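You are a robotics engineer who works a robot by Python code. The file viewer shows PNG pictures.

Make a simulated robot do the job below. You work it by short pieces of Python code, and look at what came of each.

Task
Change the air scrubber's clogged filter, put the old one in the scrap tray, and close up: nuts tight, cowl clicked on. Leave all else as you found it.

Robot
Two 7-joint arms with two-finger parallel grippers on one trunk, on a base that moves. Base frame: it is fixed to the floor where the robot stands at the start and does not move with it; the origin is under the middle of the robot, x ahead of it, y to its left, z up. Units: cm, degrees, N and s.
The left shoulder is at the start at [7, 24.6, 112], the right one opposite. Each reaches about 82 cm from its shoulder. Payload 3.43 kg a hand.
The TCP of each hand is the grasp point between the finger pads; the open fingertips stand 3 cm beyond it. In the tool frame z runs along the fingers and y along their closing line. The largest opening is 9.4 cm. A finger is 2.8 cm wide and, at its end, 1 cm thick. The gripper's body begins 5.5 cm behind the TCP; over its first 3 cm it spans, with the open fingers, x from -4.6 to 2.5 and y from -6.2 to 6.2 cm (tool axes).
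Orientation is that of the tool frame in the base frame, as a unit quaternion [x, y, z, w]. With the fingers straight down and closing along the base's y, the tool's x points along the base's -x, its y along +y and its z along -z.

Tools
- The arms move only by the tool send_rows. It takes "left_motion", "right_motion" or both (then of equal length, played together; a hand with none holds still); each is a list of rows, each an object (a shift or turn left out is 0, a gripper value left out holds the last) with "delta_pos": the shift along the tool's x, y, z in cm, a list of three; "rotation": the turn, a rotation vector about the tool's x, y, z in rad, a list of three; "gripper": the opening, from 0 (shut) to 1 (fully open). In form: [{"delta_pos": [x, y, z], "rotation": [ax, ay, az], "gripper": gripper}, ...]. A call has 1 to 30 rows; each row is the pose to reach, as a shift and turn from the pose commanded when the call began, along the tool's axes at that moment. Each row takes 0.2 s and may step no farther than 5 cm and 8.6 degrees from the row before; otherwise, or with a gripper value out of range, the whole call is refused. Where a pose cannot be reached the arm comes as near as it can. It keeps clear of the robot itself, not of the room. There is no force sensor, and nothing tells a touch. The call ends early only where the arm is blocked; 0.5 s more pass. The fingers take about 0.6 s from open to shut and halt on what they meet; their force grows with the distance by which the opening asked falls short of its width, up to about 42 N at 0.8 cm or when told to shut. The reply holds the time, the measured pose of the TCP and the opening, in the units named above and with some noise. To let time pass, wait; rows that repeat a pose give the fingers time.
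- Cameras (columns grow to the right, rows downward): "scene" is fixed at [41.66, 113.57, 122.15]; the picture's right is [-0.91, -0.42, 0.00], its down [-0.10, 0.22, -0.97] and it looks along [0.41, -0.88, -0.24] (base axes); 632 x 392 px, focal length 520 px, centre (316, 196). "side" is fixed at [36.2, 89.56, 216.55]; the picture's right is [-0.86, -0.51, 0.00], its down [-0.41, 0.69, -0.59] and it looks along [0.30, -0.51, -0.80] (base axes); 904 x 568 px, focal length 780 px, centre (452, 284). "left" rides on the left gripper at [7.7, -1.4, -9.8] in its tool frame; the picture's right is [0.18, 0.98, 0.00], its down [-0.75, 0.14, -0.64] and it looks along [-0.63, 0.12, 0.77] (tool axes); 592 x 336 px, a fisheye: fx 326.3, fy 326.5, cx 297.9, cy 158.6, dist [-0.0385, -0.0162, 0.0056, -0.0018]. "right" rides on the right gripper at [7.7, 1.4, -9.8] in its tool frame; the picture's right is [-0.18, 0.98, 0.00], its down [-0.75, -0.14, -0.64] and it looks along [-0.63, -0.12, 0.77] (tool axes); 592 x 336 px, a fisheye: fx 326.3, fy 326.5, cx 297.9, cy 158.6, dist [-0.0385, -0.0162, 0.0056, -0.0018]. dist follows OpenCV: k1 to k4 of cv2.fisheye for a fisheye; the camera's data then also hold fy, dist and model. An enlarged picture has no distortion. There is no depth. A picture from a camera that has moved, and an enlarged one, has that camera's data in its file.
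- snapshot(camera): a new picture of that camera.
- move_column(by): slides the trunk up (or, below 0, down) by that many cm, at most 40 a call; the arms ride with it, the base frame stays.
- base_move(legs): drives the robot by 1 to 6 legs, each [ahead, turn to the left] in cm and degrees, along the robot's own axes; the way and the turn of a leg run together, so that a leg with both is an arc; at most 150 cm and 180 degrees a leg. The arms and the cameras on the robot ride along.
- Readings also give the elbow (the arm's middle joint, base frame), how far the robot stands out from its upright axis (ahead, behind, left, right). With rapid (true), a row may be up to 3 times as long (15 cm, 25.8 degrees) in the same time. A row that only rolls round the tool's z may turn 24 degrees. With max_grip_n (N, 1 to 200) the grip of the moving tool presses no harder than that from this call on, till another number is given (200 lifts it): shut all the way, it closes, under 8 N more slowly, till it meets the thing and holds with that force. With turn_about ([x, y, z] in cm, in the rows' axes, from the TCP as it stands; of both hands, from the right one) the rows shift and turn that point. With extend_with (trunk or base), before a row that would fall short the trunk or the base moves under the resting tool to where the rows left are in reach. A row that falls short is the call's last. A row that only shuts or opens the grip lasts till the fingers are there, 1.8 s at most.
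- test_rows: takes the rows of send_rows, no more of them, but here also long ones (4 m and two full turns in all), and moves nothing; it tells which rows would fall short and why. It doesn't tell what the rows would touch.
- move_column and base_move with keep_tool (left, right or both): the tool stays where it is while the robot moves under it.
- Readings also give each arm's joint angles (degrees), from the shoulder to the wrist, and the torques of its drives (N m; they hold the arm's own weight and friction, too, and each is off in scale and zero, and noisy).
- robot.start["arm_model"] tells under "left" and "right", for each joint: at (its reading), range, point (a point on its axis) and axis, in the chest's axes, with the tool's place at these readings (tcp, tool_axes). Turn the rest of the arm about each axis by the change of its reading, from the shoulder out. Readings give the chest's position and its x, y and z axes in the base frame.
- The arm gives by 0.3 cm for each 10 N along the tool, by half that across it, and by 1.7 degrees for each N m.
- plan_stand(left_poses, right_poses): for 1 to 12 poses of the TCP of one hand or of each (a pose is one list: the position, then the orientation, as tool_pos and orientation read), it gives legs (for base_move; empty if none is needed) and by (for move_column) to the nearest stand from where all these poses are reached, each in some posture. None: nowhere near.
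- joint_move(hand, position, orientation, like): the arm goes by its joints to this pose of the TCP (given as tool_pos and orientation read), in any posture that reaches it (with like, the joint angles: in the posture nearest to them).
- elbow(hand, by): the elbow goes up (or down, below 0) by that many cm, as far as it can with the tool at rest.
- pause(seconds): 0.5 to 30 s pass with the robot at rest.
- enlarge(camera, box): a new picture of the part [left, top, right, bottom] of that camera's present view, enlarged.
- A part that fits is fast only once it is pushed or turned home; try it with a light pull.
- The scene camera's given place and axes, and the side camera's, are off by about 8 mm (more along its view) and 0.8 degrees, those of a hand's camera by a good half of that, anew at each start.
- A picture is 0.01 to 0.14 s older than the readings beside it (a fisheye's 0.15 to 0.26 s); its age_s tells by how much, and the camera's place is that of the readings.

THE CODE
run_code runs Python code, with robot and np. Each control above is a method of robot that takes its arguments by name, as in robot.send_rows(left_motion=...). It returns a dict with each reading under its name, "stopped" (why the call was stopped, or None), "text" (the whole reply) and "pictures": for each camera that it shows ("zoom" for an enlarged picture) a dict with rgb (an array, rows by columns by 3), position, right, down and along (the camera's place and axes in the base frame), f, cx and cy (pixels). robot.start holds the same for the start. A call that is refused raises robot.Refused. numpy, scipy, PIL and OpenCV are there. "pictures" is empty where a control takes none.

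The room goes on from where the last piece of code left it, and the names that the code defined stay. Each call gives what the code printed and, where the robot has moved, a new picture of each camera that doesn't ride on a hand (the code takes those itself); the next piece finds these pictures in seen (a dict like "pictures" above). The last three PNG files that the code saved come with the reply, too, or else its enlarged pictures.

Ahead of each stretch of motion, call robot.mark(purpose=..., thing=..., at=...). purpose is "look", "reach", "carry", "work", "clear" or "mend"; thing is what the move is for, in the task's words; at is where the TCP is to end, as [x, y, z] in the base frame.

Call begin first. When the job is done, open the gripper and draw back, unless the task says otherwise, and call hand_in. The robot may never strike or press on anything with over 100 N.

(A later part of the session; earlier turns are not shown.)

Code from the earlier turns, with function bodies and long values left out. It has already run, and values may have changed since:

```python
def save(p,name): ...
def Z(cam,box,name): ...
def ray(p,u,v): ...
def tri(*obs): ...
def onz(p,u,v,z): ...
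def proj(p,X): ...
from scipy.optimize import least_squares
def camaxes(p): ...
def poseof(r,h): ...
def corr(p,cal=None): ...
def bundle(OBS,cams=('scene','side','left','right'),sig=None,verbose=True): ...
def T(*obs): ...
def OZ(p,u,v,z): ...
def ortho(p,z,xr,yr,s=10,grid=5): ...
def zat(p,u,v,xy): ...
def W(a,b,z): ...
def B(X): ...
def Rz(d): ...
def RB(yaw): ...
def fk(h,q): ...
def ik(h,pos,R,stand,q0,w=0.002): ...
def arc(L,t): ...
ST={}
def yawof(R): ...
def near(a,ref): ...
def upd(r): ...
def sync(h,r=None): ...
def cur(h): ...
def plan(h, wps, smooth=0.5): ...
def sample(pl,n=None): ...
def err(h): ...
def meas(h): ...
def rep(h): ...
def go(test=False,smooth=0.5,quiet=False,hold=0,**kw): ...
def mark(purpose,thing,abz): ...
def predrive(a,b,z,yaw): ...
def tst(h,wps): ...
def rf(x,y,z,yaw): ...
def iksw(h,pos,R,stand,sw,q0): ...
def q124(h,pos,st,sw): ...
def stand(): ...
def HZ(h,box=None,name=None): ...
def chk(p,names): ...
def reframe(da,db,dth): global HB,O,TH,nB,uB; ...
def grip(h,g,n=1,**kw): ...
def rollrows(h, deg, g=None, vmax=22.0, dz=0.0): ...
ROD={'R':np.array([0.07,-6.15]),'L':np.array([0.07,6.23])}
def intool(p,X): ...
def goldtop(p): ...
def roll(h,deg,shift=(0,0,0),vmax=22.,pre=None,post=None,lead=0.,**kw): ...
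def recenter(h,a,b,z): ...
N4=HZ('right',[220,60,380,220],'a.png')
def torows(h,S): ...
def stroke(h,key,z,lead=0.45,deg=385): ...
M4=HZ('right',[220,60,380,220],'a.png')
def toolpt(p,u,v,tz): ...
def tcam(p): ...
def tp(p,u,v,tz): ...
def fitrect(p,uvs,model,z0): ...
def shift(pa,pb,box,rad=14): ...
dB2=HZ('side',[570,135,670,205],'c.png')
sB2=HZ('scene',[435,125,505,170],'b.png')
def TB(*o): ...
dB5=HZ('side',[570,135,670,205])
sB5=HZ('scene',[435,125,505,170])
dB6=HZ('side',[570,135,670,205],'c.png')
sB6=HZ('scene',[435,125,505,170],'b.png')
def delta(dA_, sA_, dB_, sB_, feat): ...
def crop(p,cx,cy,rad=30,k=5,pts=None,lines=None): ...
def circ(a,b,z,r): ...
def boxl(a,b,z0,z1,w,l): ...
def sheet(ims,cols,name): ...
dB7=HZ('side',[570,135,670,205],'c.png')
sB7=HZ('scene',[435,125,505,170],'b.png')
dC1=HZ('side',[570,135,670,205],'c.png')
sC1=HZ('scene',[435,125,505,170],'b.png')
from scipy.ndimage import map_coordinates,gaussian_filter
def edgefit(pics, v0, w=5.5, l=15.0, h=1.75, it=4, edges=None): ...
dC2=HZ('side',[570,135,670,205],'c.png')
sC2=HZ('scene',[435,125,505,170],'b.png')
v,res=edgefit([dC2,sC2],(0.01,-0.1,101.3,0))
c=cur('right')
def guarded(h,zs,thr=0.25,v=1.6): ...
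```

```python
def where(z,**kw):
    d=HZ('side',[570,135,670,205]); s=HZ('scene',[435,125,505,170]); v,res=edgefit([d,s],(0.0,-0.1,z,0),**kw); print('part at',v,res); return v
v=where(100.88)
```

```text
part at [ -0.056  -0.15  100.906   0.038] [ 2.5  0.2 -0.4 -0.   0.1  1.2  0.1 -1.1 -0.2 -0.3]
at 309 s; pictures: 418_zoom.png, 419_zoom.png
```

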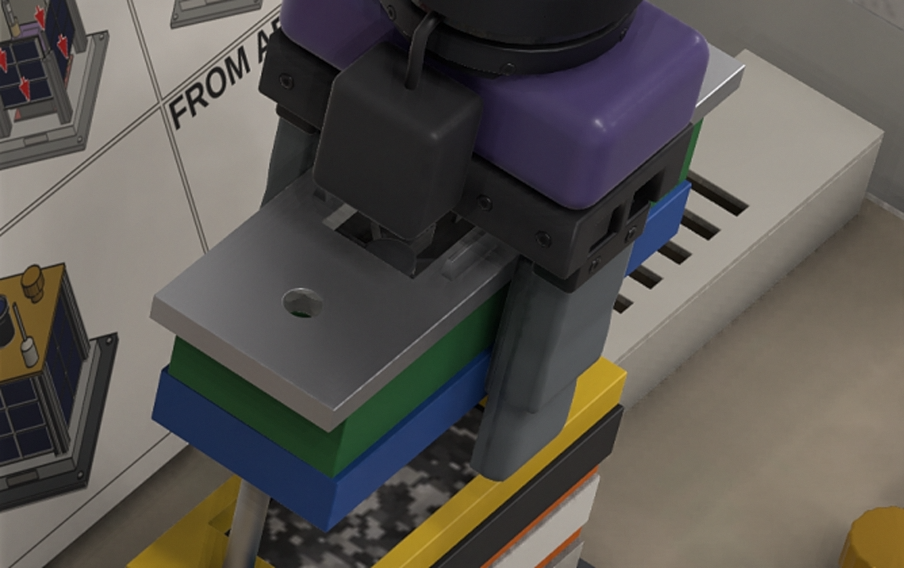

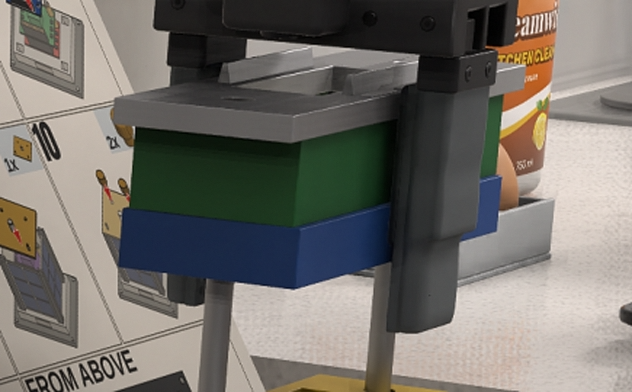

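```python
c=cur('right')
mark('mend','top plate, green and blue layers',(0.07,-0.17,101.2))
go(right=[(c[0]+0.03,c[1]+0.02,101.75,None,None,1.5),(c[0]+0.11,c[1]+0.07,101.75,None,None,0.6),(None,None,101.2,None,None,1.2)],smooth=0.25); print('   tq',ST['right_joint torques'])
v=where(100.7)
mark('carry','top plate, green and blue layers',(0,-0.2,96.4))
if err('right')[0][2]<0.25: guarded('right',[100.3,99.3,97.7,96.7])
dC3=HZ('side',[565,160,665,230],'c.png'); sC3=HZ('scene',[430,135,510,190],'b.png'); HZ('right',None,'a.png');
```

```text
right t 310.5 at [  0.03  -0.18 101.04  89.72   0.23   0.11] err [-0.03  0.   -0.16] [ 0.23  0.11 -0.28] w 6.04 q [96, 24, 82, 98, -55, -100, 2]
   tq [17.3, 0.98, 10.7, 0.78, -0.16, 0.07, 0.13]
part at [  0.012  -0.005 100.428   0.062] [ 2.5  0.1 -0.6 -0.   0.   1.4 -0.1 -0.8  0.  -0.3]
right t 311.7 at [ -0.05  -0.22 100.35  89.72   0.23   0.11] err [-0.11 -0.04  0.05] [ 0.23  0.11 -0.28] w 6.04 q [94, 25, 82, 97, -56, -100, 2]
   tq [17.52, 1.03, 10.65, 0.64, -0.25, 0.03, 0.12]
right t 313.0 at [-0.1  -0.19 99.22 89.72  0.14  0.18] err [-0.16 -0.01 -0.08] [ 0.14  0.18 -0.28] w 6.04 q [93, 25, 82, 98, -57, -99, 1]
   tq [17.34, 1.66, 10.71, 1.07, -0.13, 0.08, 0.16]
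right t 314.6 at [ 0.04 -0.09 97.58 89.72  0.23  0.11] err [-0.02  0.09 -0.12] [ 0.23  0.11 -0.28] w 6.04 q [92, 24, 80, 97, -60, -97, 0]
   tq [17.5, 0.57, 10.71, 0.68, -0.09, 0.14, 0.06]
right t 316.6 at [-0.04 -0.18 96.68 89.72  0.23  0.11] err [-0.1   0.   -0.02] [ 0.23  0.11 -0.28] w 6.04 q [91, 24, 80, 96, -61, -96, 0]
   tq [18.46, 0.42, 11.63, 0.46, -0.37, 0.17, 0.1]
at 317 s; pictures: scene, side, c.png, b.png, a.png
```

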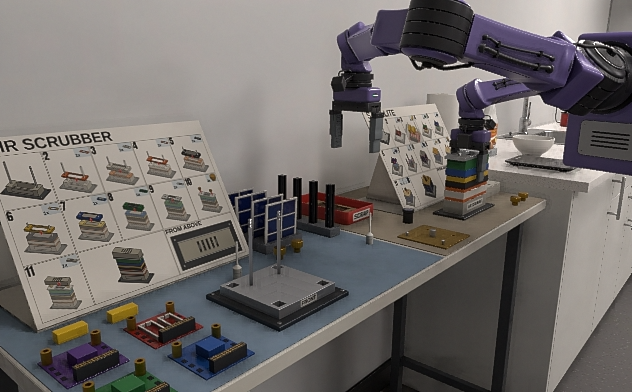

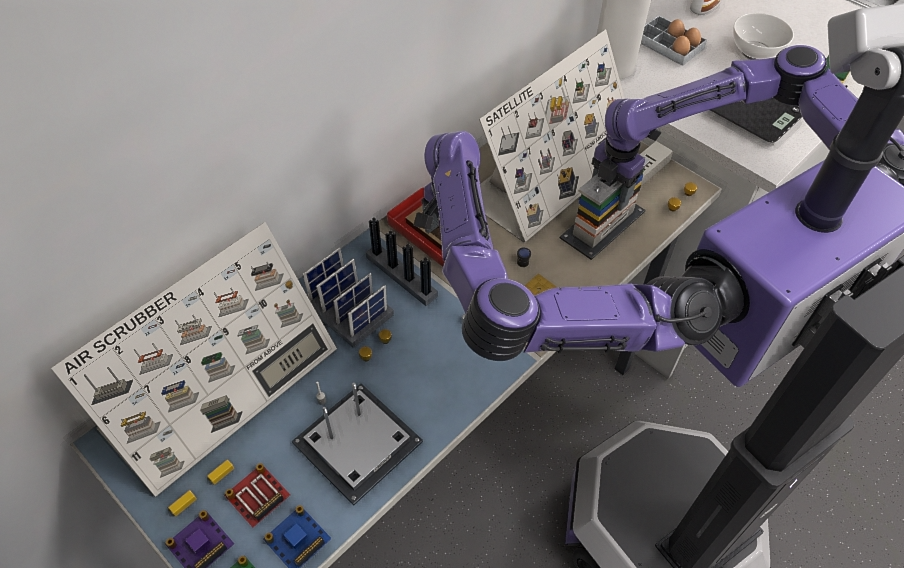

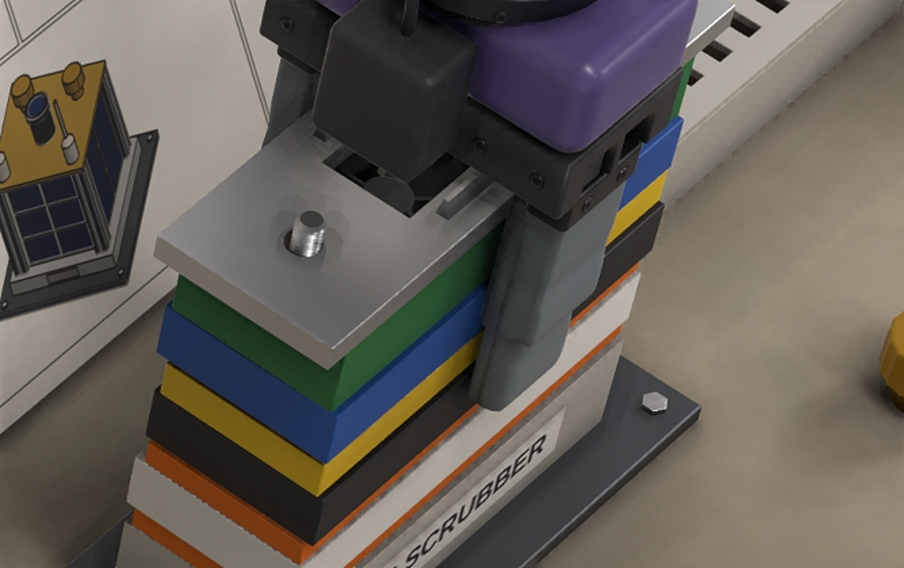

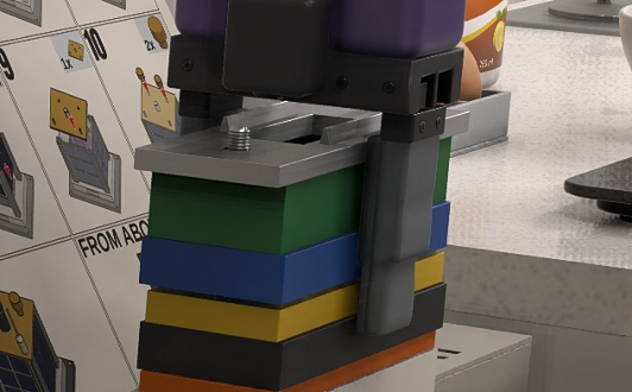

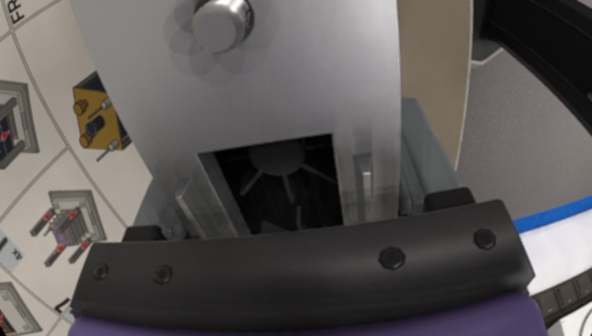

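```python
go(right=[(None,None,96.25,None,None,1.2)],smooth=0.25); print('   tq',ST['right_joint torques'])
mark('clear','top plate, green and blue layers',(0,-0.2,106))
go(right=[(None,None,96.35,None,0.8,1)],smooth=0.2,hold=1,quiet=True)
wp=[(0,-0.2,106.5,90,0.8,10),(-8.5,-15.5,106,90,0.5,14),(-8.5,-15.5,91.5,90,0.46,13),(-8.5,-15.5,89.35,90,0.46,4)]
r=go(test=True,right=wp); assert 'every row' in r['text']
mark('reach','left nut',(-8.5,-15.5,89.3))
go(right=wp,smooth=0.6,hold=2)
Q0=HZ('right',[220,60,380,220],'a.png'); dD=HZ('side',[565,145,665,245],'c.png'); sD=HZ('scene',[420,135,525,200],'b.png')
```

```text
right t 317.4 at [ 0.07 -0.22 96.43 89.72  0.23  0.11] err [ 0.01 -0.04  0.18] [ 0.23  0.11 -0.28] w 6.04 q [91, 24, 80, 96, -61, -96, 0]
   tq [17.02, 0.76, 9.66, 0.79, -0.14, -0.04, 0.15]
23 rows; every row is in reach
right t 323.9 at [ -8.54 -15.47  89.28  90.13   0.16   0.02] err [-0.04  0.03 -0.07] [0.16 0.02 0.13] w 4.37 q [80, 56, 78, 117, -78, -89, -13]
at 324 s; pictures: scene, side, a.png, c.png, b.png
```

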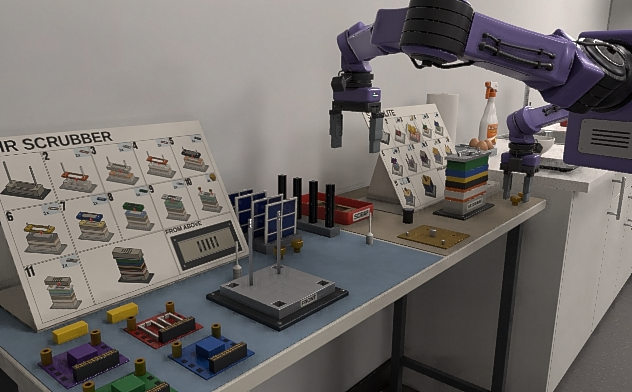

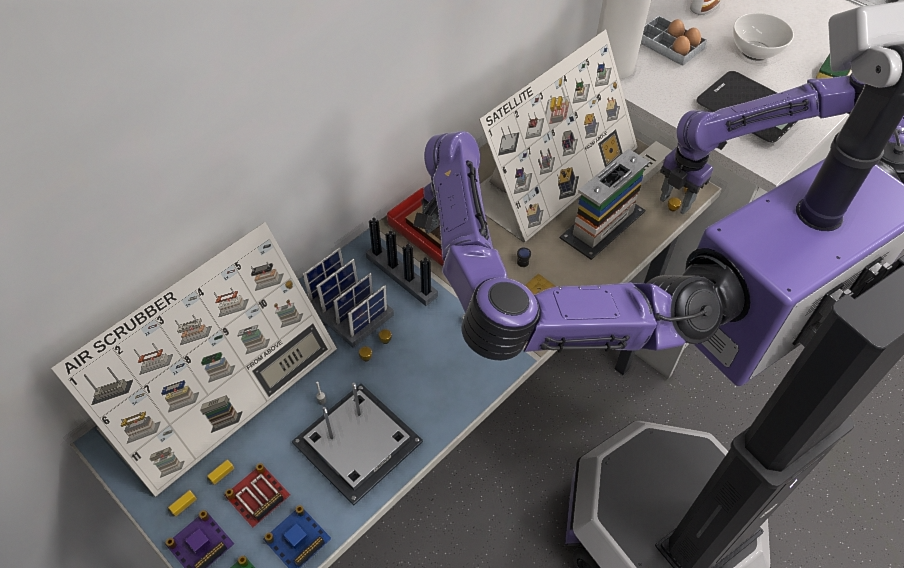

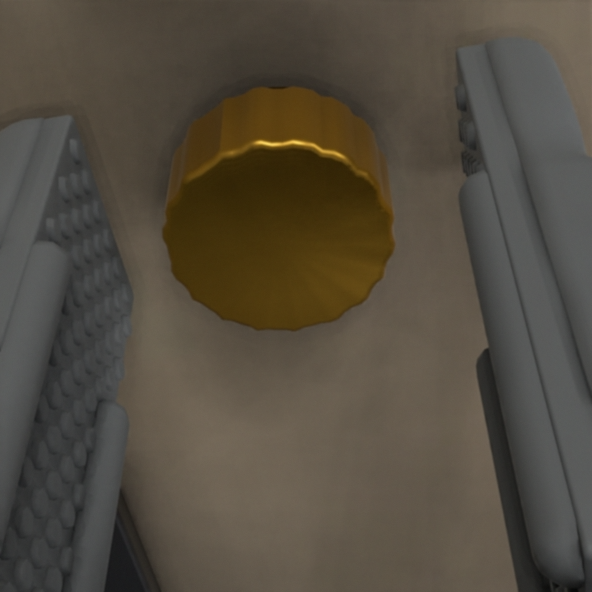

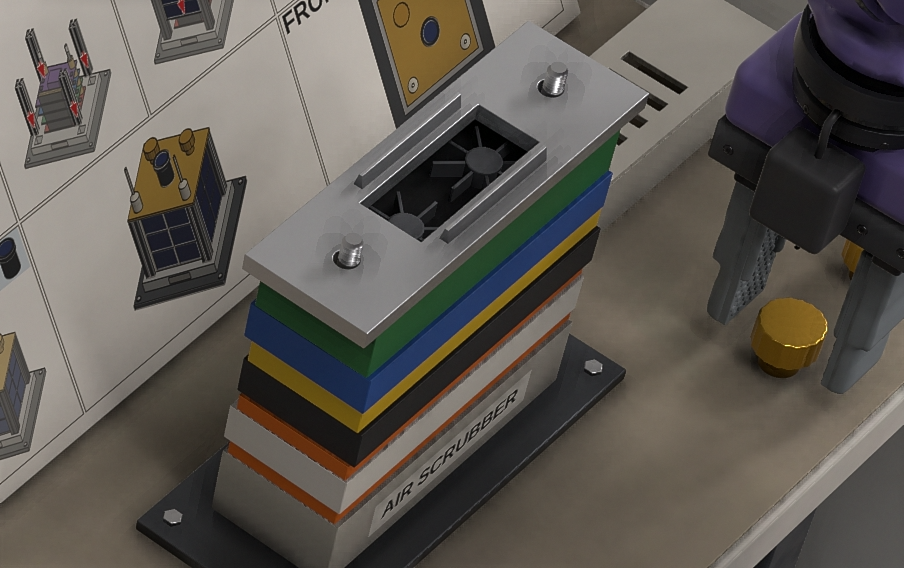

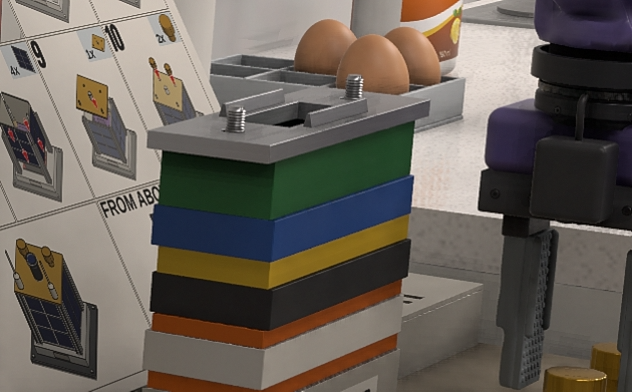

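```python
def nutfit(p,l,r_,t,b,R=1.37):
    q=tcam(p); th=np.linspace(0,2*np.pi,200)
    def f(v):
        uv=proj(q,np.c_[v[0]+R*np.cos(th),v[1]+R*np.sin(th),np.full(200,v[2])]); e=[uv[:,0].min()-l,uv[:,1].min()-t,uv[:,1].max()-b]
        if r_: e.append(uv[:,0].max()-r_)
        return np.array(e)
    s=least_squares(f,[0,0,1.5]); return s.x.round(2),s.fun.round(1)
print('now',nutfit(Q0,163,396,141,330)); print('N4',nutfit(N4,167,403,131,329)); print('held M4',nutfit(M4,167,None,132,325))
print(tp(Q0,279,236,1.5),tp(M4,282,229,1.5))
```

```text
now (array([-0.39, -0.05,  1.92]), array([ 1.3, -1.5,  1.7, -1.3]))
N4 (array([-0.17,  0.05,  1.68]), array([-0.1,  0.1, -0.2,  0.1]))
held M4 (array([-0.34, -0.01,  1.97]), array([ 0., -0.,  0.]))
[-0.03  0.01  1.5 ] [0.05 0.06 1.5 ]
at 324 s; pictures: none, as the robot has not moved
```

```python
go(right=[(-8.5,-15.4,89.3,None,0.38,1)],smooth=0.2,quiet=True)
grip('right',0,n=1,max_grip_n=40)
Q1=HZ('right',[220,60,380,220],'a.png'); print(shift(M4,Q1,(200,70,360,110)),shift(M4,Q1,(210,295,350,335)))
wp=[(None,None,93,90,None,8),(-8.5,-15,108,160,None,12,42),(0.02,6.05,108,270,None,12,42),(0.02,6.05,106.6,273,None,4)]
r=go(test=True,right=wp); assert 'every row' in r['text']
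mark('carry','left nut',(0,6.05,105.4))
go(right=wp,smooth=0.6,hold=4)
Q2=HZ('right',[220,20,380,180],'a.png'); dQ=HZ('side',[575,160,625,195],'c.png'); sQ=HZ('scene',[440,135,480,160],'b.png')
```

```text
right t 325.8 at [ -8.62 -15.24  89.26  90.13   0.16   0.02] err [-0.12  0.16 -0.04] [0.16 0.02 0.13] w 2.64 q [80, 56, 78, 117, -78, -88, -13]
   tq [12.49, 1.37, 8.18, 2.9, -0.09, 0.0, 0.1]
[-14.   -14.     0.46] [-14.   -11.23  -0.05]
28 rows; every row is in reach
right t 332.9 at [ -0.03   6.16 106.68 272.65   0.32   0.05] err [-0.05  0.11  0.08] [ 0.32  0.05 -0.35] w 2.64 q [80, 12, 108, 91, -51, -133, -159]
at 333 s; pictures: scene, side, a.png, c.png, b.png
```

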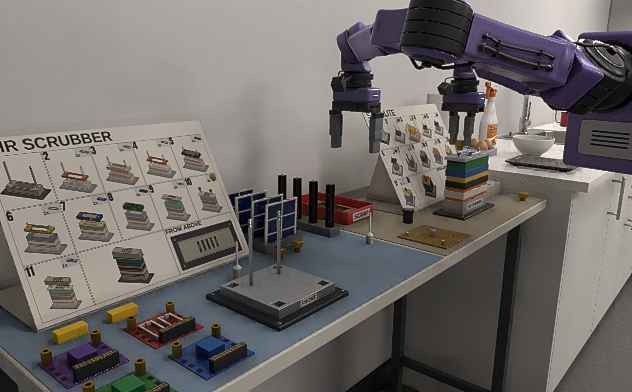

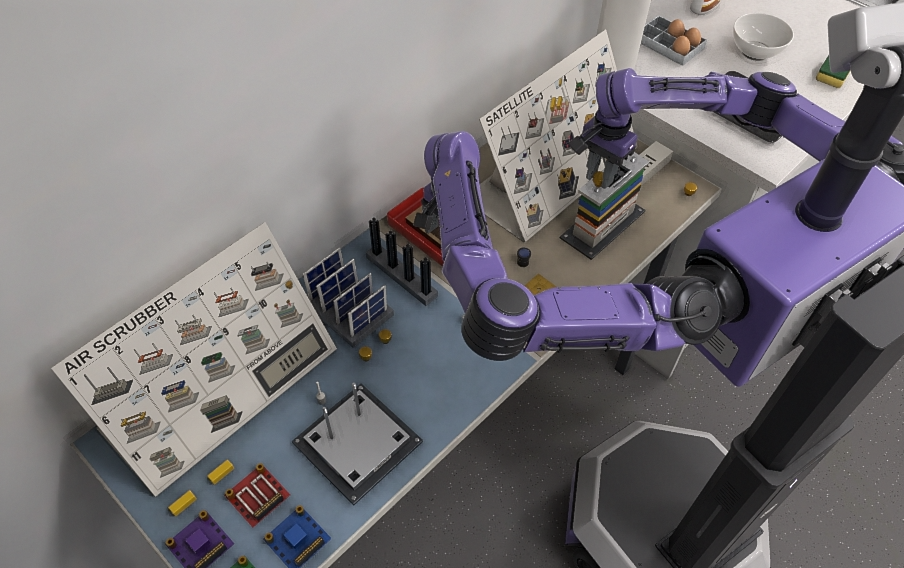

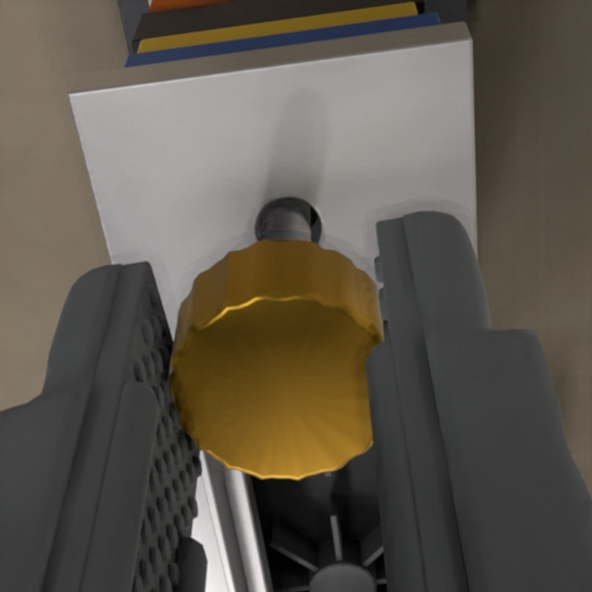

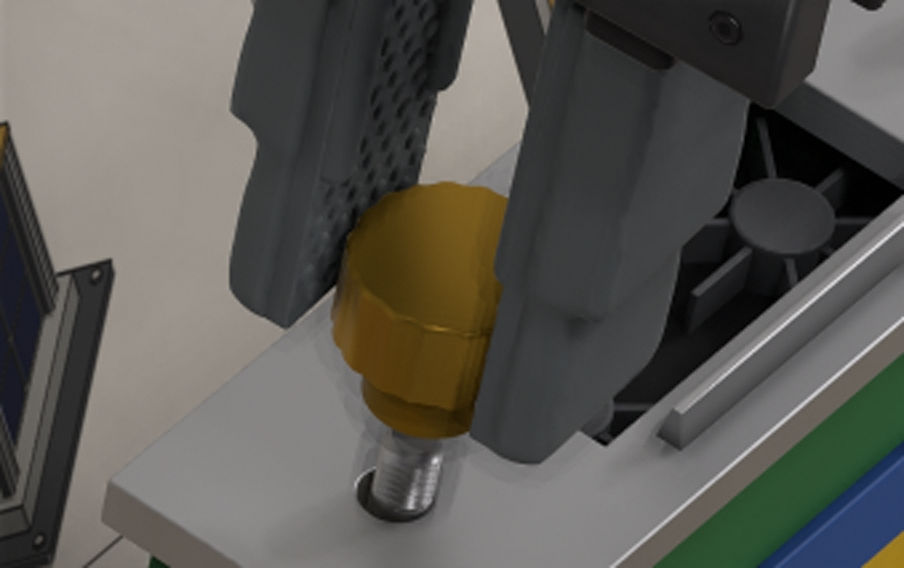

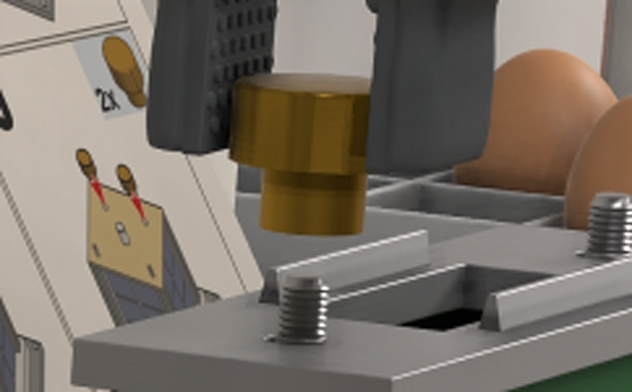

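```python
def support(p,c,r,z,dirs):
    uv=proj(corr(p),[W(*x) for x in [(c[0]+r*np.cos(t),c[1]+r*np.sin(t),z) for t in np.linspace(0,2*np.pi,90)]])
    return [ (uv@np.array(d)).max() for d in dirs]
def fitnut(d,s,neckL,neckB,topT,sL,sR,sB,stop,v0):
    # side: neck's left u, neck's bottom v, head's top v; scene: neck's left/right u at its bottom, bottom v, head's top v
    def f(v):
        a,b,z,r,H=v
        x=support(d,(a,b),r,z,[(-1,0),(0,1)]); y=support(d,(a,b),1.37,z+H,[(0,-1)]); w=support(s,(a,b),r,z,[(-1,0),(1,0),(0,1)]); t=support(s,(a,b),1.37,z+H,[(0,-1)])
        return np.array([-x[0]-neckL,x[1]-neckB,-y[0]-topT,-w[0]-sL,w[1]-sR,w[2]-sB,-t[0]-stop])
    r=least_squares(f,[*v0,0.9,2.6]); return r.x.round(2),r.fun.round(1)
v,e=fitnut(dQ,sQ,362,439,182,260,363,235,73,(0,6.2,102.6)); print(v,e)
RL=[circ(0.02,6.22,101.88,0.3),circ(0.02,6.22,100.9,0.4),circ(v[0],v[1],v[2],v[3]),circ(v[0],v[1],v[2]+v[4],1.37)]
sheet([crop(dQ,420,350,rad=190,k=2,lines=RL),crop(sQ,310,200,rad=190,k=2,lines=RL)],2,'a.png')
```

```text
[  0.02   6.1  102.68   0.83   2.37] [ 1.3  0.1  0.3 -1.6 -0.1  0.  -0.3]
at 333 s; pictures: a.png
```

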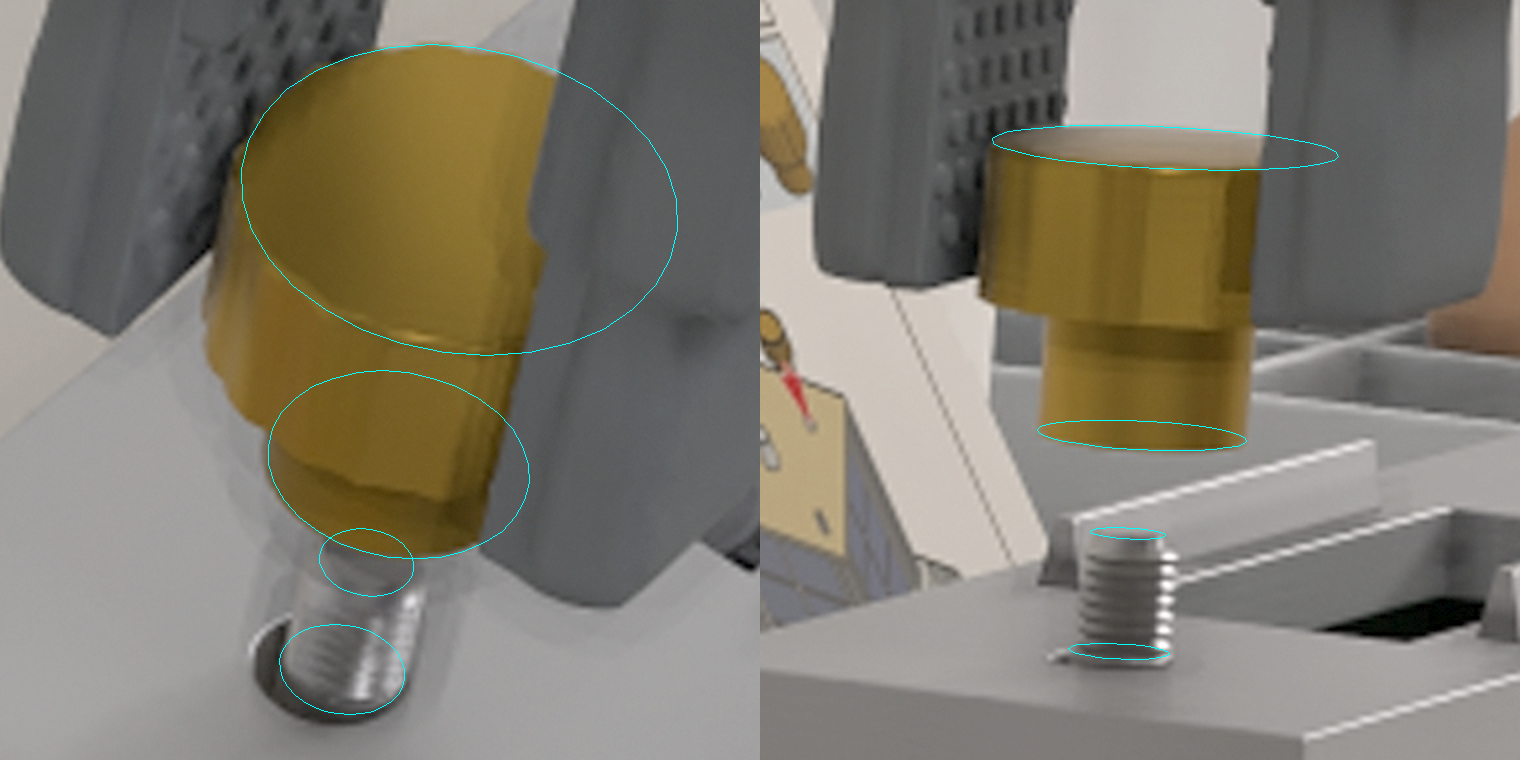

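```python
go(right=[(0.02,6.12,106.3,None,None,1),(None,None,105.2,None,None,1.2)],smooth=0.3,hold=1); print('   tq',ST['right_joint torques'])
Q3=HZ('right',[220,60,380,220],'a.png'); dQ2=HZ('side',[575,160,625,195],'c.png'); sQ2=HZ('scene',[440,135,480,160],'b.png')
print(shift(sQ,sQ2,(225,65,365,180),rad=110))
```

```text
right t 334.8 at [ -0.16   6.15 105.3  273.23   0.3    0.21] err [-0.18  0.03  0.1 ] [0.3  0.21 0.23] w 2.64 q [78, 12, 107, 91, -53, -132, -161]
   tq [15.54, -0.27, 9.14, 2.53, -0.1, 0.05, 0.08]
[-8.57 84.26  0.8 ]
at 335 s; pictures: scene, side, a.png, c.png, b.png
```

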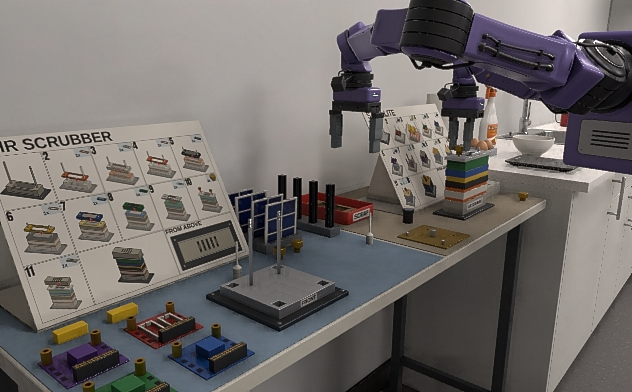

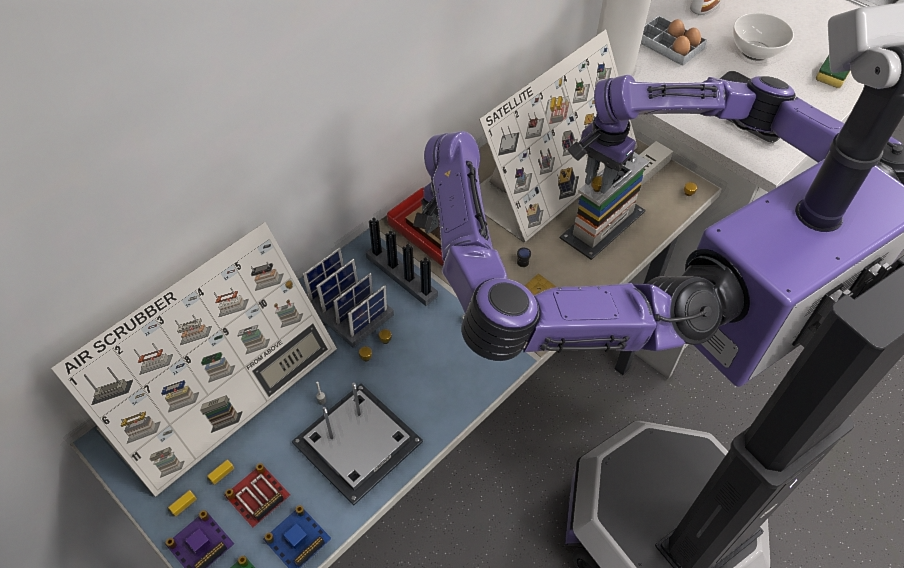

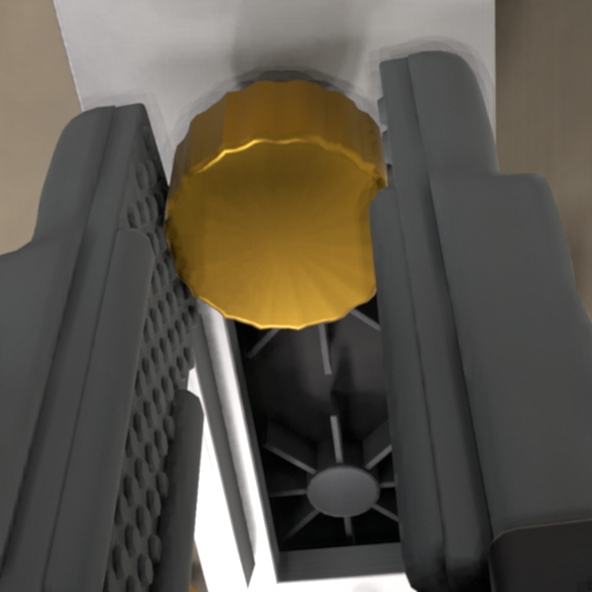

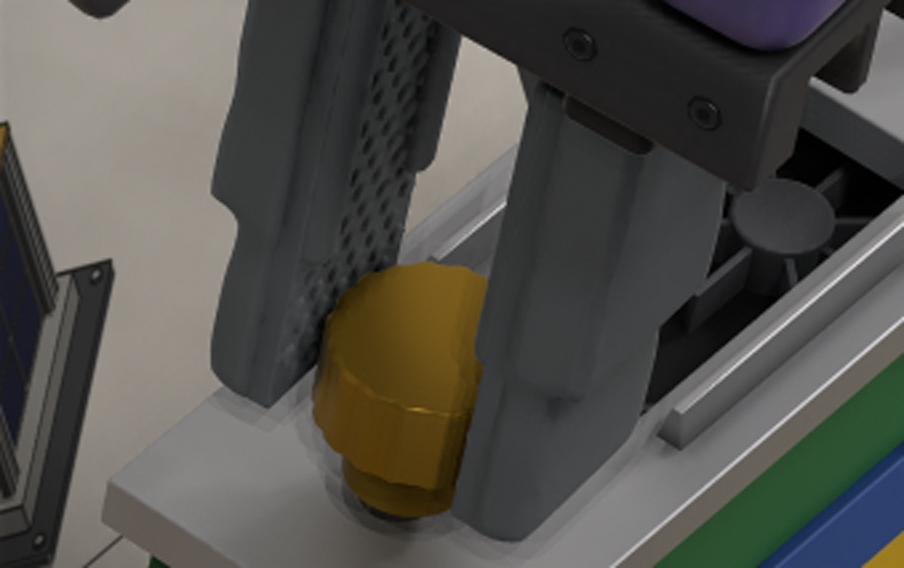

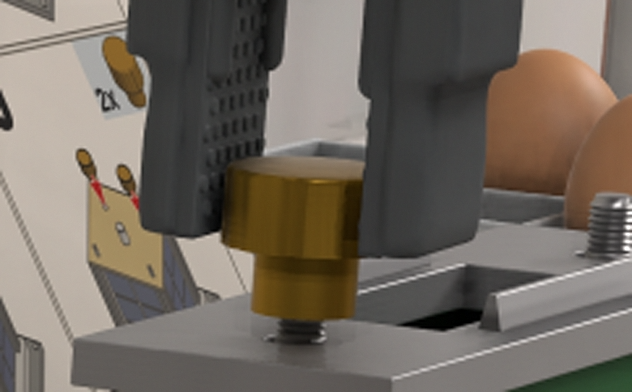

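```python
mark('work','left nut',(0,6.08,104.7))
roll('right',-385,shift=(0,-0.02,-0.15),lead=-0.16,vmax=18); TL=385
sQ3=HZ('scene',[440,135,480,160],'b.png'); Q4=HZ('right',[220,60,380,220],'a.png')
```

```text
right t 340.2 at [  -0.06    6.1   105.17 -111.9     0.47   -0.19] err [-0.08 -0.    0.28] [ 0.47 -0.2   0.1 ] w 2.64 q [140, -9, 39, 92, -6, -62, 167]
   tq [12.35, 5.58, 1.95, -3.16, -0.04, -0.01, 0.16]
at 340 s; pictures: scene, side, b.png, a.png
```

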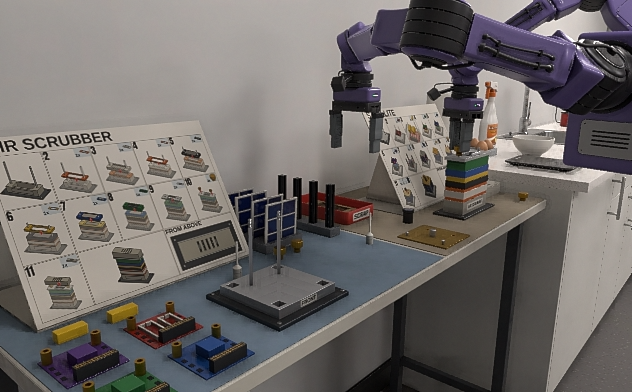

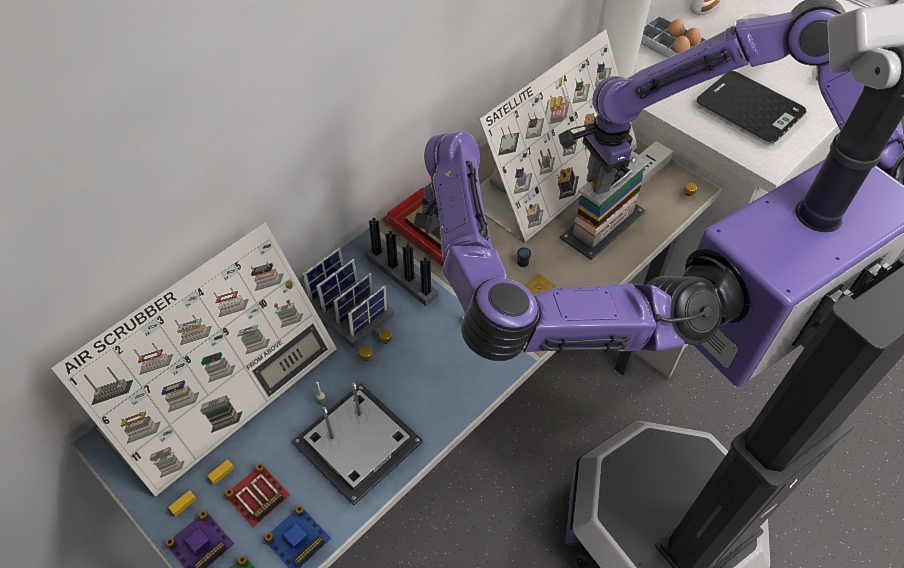

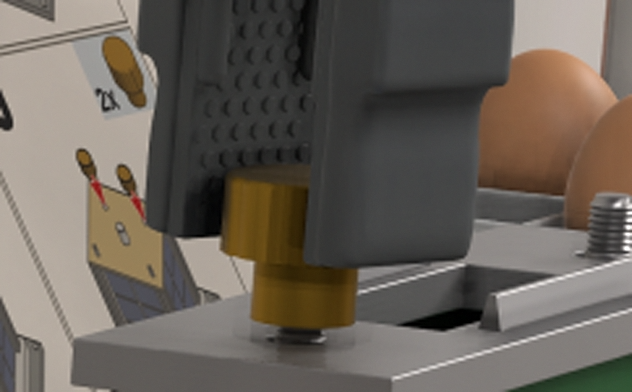

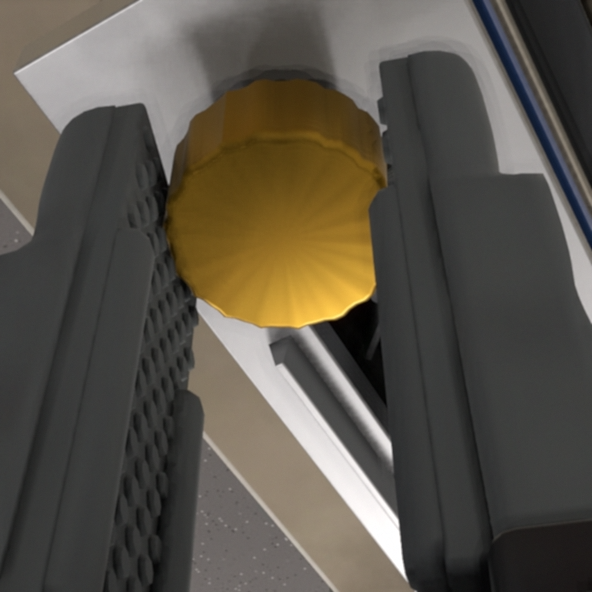

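```python
ROD['L']=np.array([0.02,6.07])
roll('right',385,shift=recenter('right',*ROD['L'],105.0),pre=0.46,post=0,vmax=23)
roll('right',-385,lead=-0.16,vmax=20); TL+=385
sQ4=HZ('scene',[440,135,480,160],'a.png')
roll('right',385,shift=recenter('right',*ROD['L'],104.9),pre=0.46,post=0,vmax=23)
Q5=HZ('right',[220,60,380,220])
roll('right',-200,lead=-0.08,vmax=18); TL+=200
sQ5=HZ('scene',[440,135,480,160],'b.png'); Q6=HZ('right',[220,60,380,220],'c.png')
```

```text
right t 345.8 at [ -0.05   6.21 104.99 273.23   0.3    0.21] err [-0.07  0.14 -0.01] [0.3  0.21 0.23] w 2.65 q [77, 12, 108, 91, -54, -133, -160]
   tq [16.07, 0.64, 9.43, 2.43, -0.56, -0.11, 0.11]
right t 350.7 at [  -0.09    6.14  104.79 -112.05    0.46   -0.36] err [-0.11  0.07 -0.05] [ 0.46 -0.36 -0.05] w 2.65 q [141, -10, 38, 92, -4, -61, 166]
   tq [13.44, 6.52, 2.77, -3.71, 0.12, -0.08, 0.1]
right t 356.3 at [  0.06   6.07 104.76 273.07   0.23   0.12] err [ 0.04 -0.   -0.14] [0.23 0.12 0.07] w 2.65 q [78, 12, 107, 92, -54, -132, -161]
   tq [16.13, -0.66, 8.72, 2.78, -0.3, -0.03, 0.16]
right t 359.5 at [ -0.11   6.15 104.75  73.02   0.08  -0.08] err [-0.13  0.08 -0.07] [ 0.08 -0.08  0.02] w 2.65 q [110, 12, 72, 92, -43, -92, 17]
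   tq [15.68, 2.59, 8.31, -0.79, 0.07, 0.28, 0.18]
at 360 s; pictures: scene, side, a.png, b.png, c.png
```

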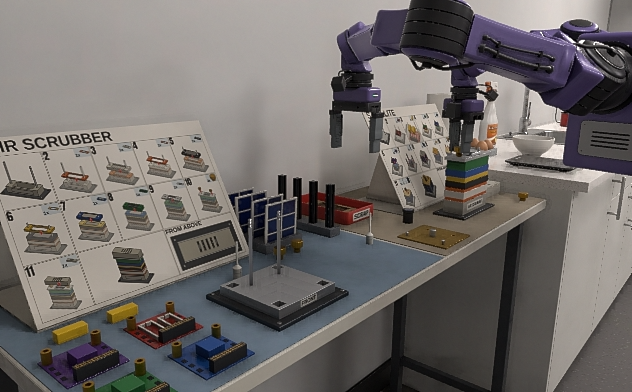

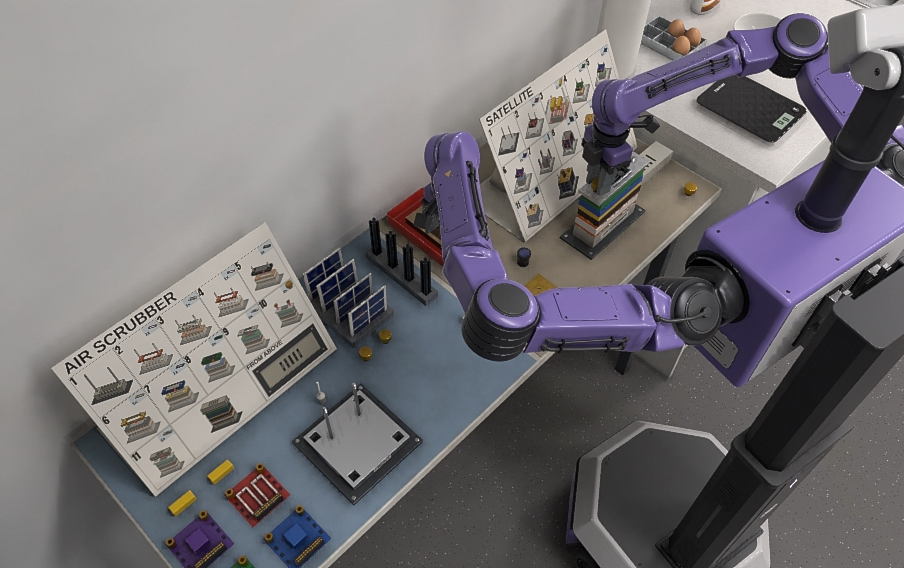

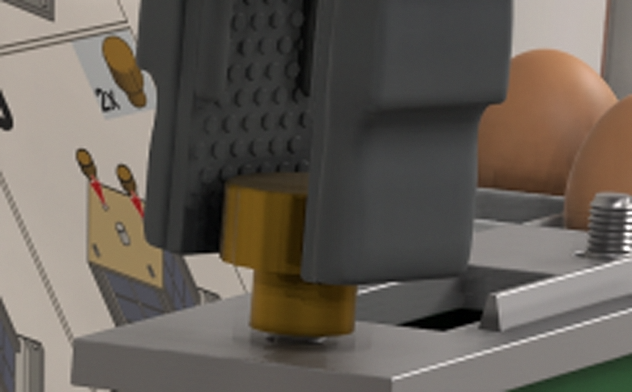

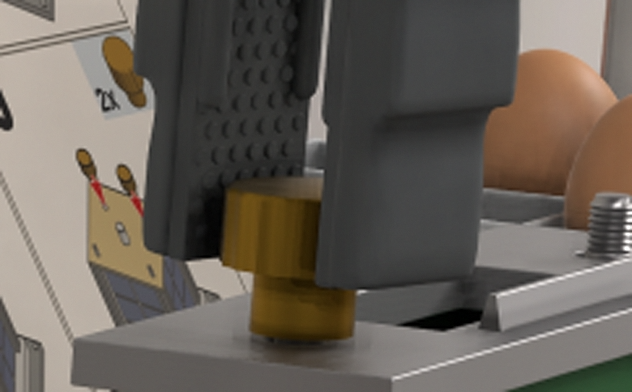

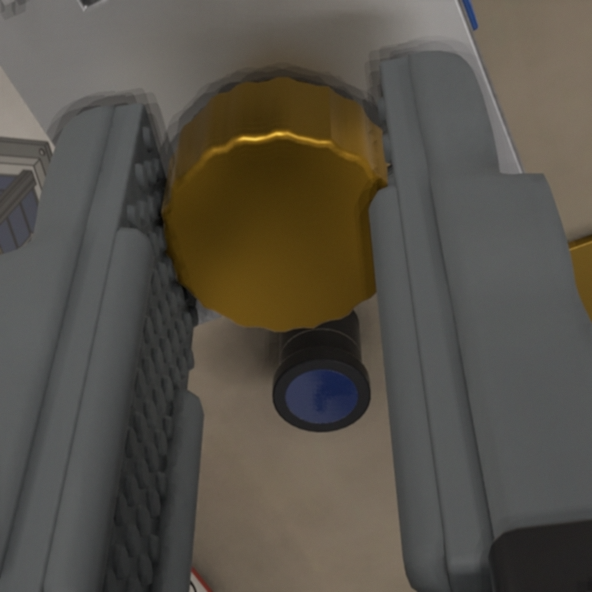

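```python
def tq7(h='right'): return ST[h+'_joint torques'][6]
for d in (110,75):
    roll('right',-d,lead=-0.03,vmax=15); TL+=d
    if abs(tq7()-0.12)>0.2: break
print(TL)
sQ6=HZ('scene',[440,135,480,160],'b.png'); Q7=HZ('right',[220,60,380,220],'c.png')
```

```text
right t 361.9 at [ -0.09   6.13 104.71 -36.83   0.09  -0.13] err [-0.11  0.06 -0.08] [ 0.09 -0.14  0.17] w 2.65 q [128, 2, 52, 92, -26, -72, 109]
   tq [14.44, 3.73, 6.64, -2.89, 0.51, 0.45, 0.16]
right t 363.8 at [  -0.04    6.02  104.73 -112.15    0.16   -0.01] err [-0.06 -0.05 -0.03] [ 0.16 -0.01 -0.15] w 2.65 q [140, -10, 38, 92, -5, -62, 166]
   tq [14.12, 6.58, 2.97, -4.89, 0.03, 0.23, 0.16]
1155
at 364 s; pictures: scene, side, b.png, c.png
```

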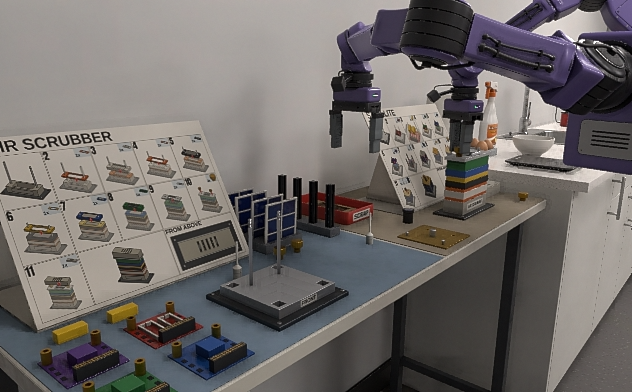

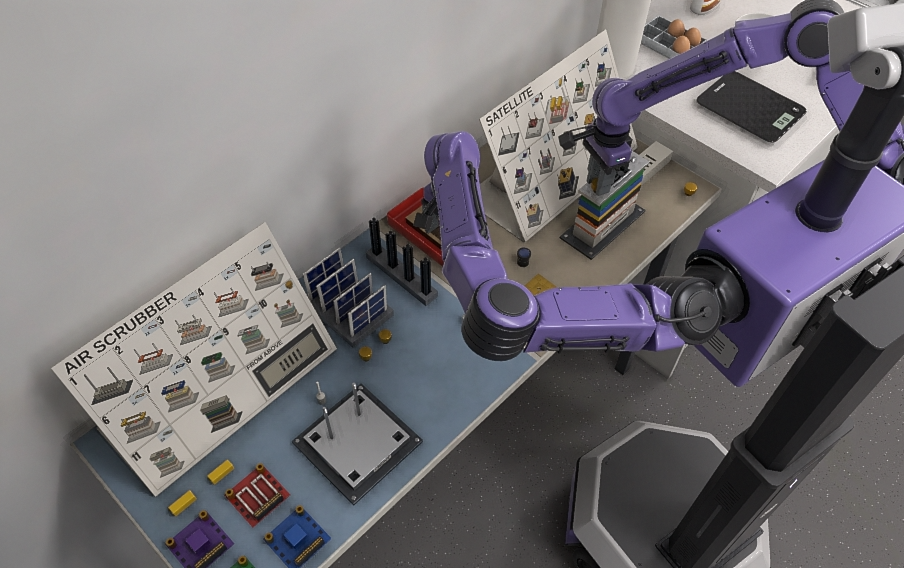

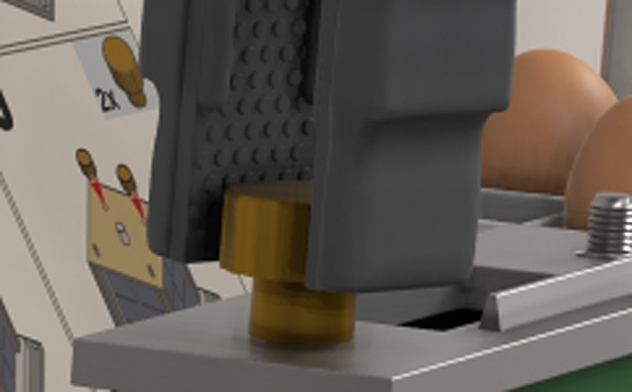

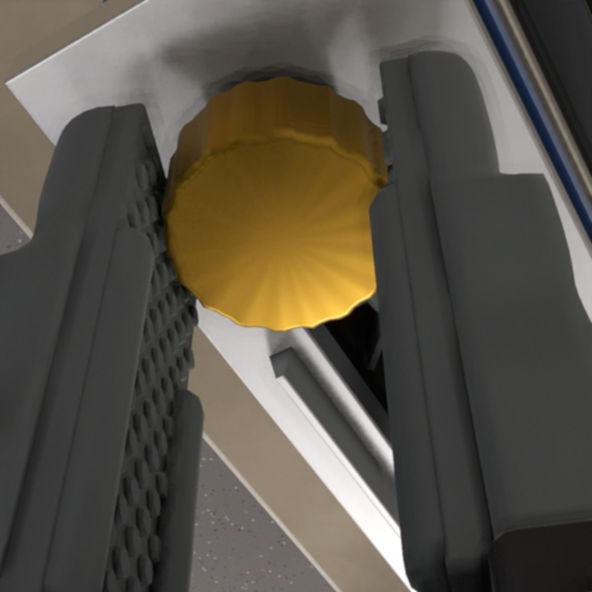

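```python
roll('right',385,shift=recenter('right',*ROD['L'],104.85),pre=0.46,post=0,vmax=23)
Q8=HZ('right',[220,60,380,220],'a.png')
for d in (60,60,60,60,60,60):
    roll('right',-d,lead=-0.02,vmax=14); TL+=d
    if abs(tq7()-0.12)>0.2: break
print(TL)
sQ7=HZ('scene',[440,135,480,160],'b.png'); Q9=HZ('right',[220,60,380,220],'c.png')
```

```text
right t 369.2 at [ -0.07   6.22 104.8  273.23   0.39   0.14] err [-0.09  0.15 -0.05] [0.39 0.14 0.23] w 2.65 q [77, 12, 107, 91, -54, -132, -161]
   tq [16.07, 0.19, 8.99, 3.28, -0.16, 0.11, 0.15]
right t 371.0 at [ -0.07   6.12 104.73 212.99   0.45  -0.18] err [-0.09  0.05 -0.1 ] [ 0.45 -0.18 -0.01] w 2.65 q [87, 14, 97, 92, -53, -118, -108]
   tq [17.2, 0.7, 9.7, 1.88, 0.0, -0.12, 0.18]
right t 373.1 at [  0.07   6.02 104.75 153.14   0.11  -0.01] err [ 0.05 -0.05 -0.06] [ 0.11 -0.01  0.14] w 2.65 q [96, 14, 87, 92, -50, -107, -54]
   tq [16.2, 1.06, 10.7, 0.58, 0.28, 0.49, 0.1]
right t 374.8 at [ -0.03   6.08 104.7   93.07   0.02  -0.16] err [-0.05  0.01 -0.09] [ 0.02 -0.16  0.07] w 2.65 q [106, 13, 76, 92, -45, -96, -1]
   tq [16.99, 1.85, 10.58, -0.98, 0.2, 0.87, 0.14]
right t 376.6 at [ -0.13   6.02 104.62  32.86  -0.06  -0.15] err [-0.15 -0.05 -0.15] [-0.06 -0.15 -0.14] w 2.65 q [117, 9, 65, 92, -39, -84, 51]
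   tq [16.68, 2.3, 9.54, -2.72, 0.21, 0.81, 0.23]
right t 378.5 at [ -0.16   6.18 104.68 -26.65   0.     0.  ] err [-0.18  0.11 -0.07] [0.   0.   0.35] w 2.65 q [126, 4, 54, 92, -29, -74, 101]
   tq [16.18, 5.57, 7.44, -5.15, -0.25, 0.64, 0.35]
1455
at 379 s; pictures: scene, side, a.png, b.png, c.png
```

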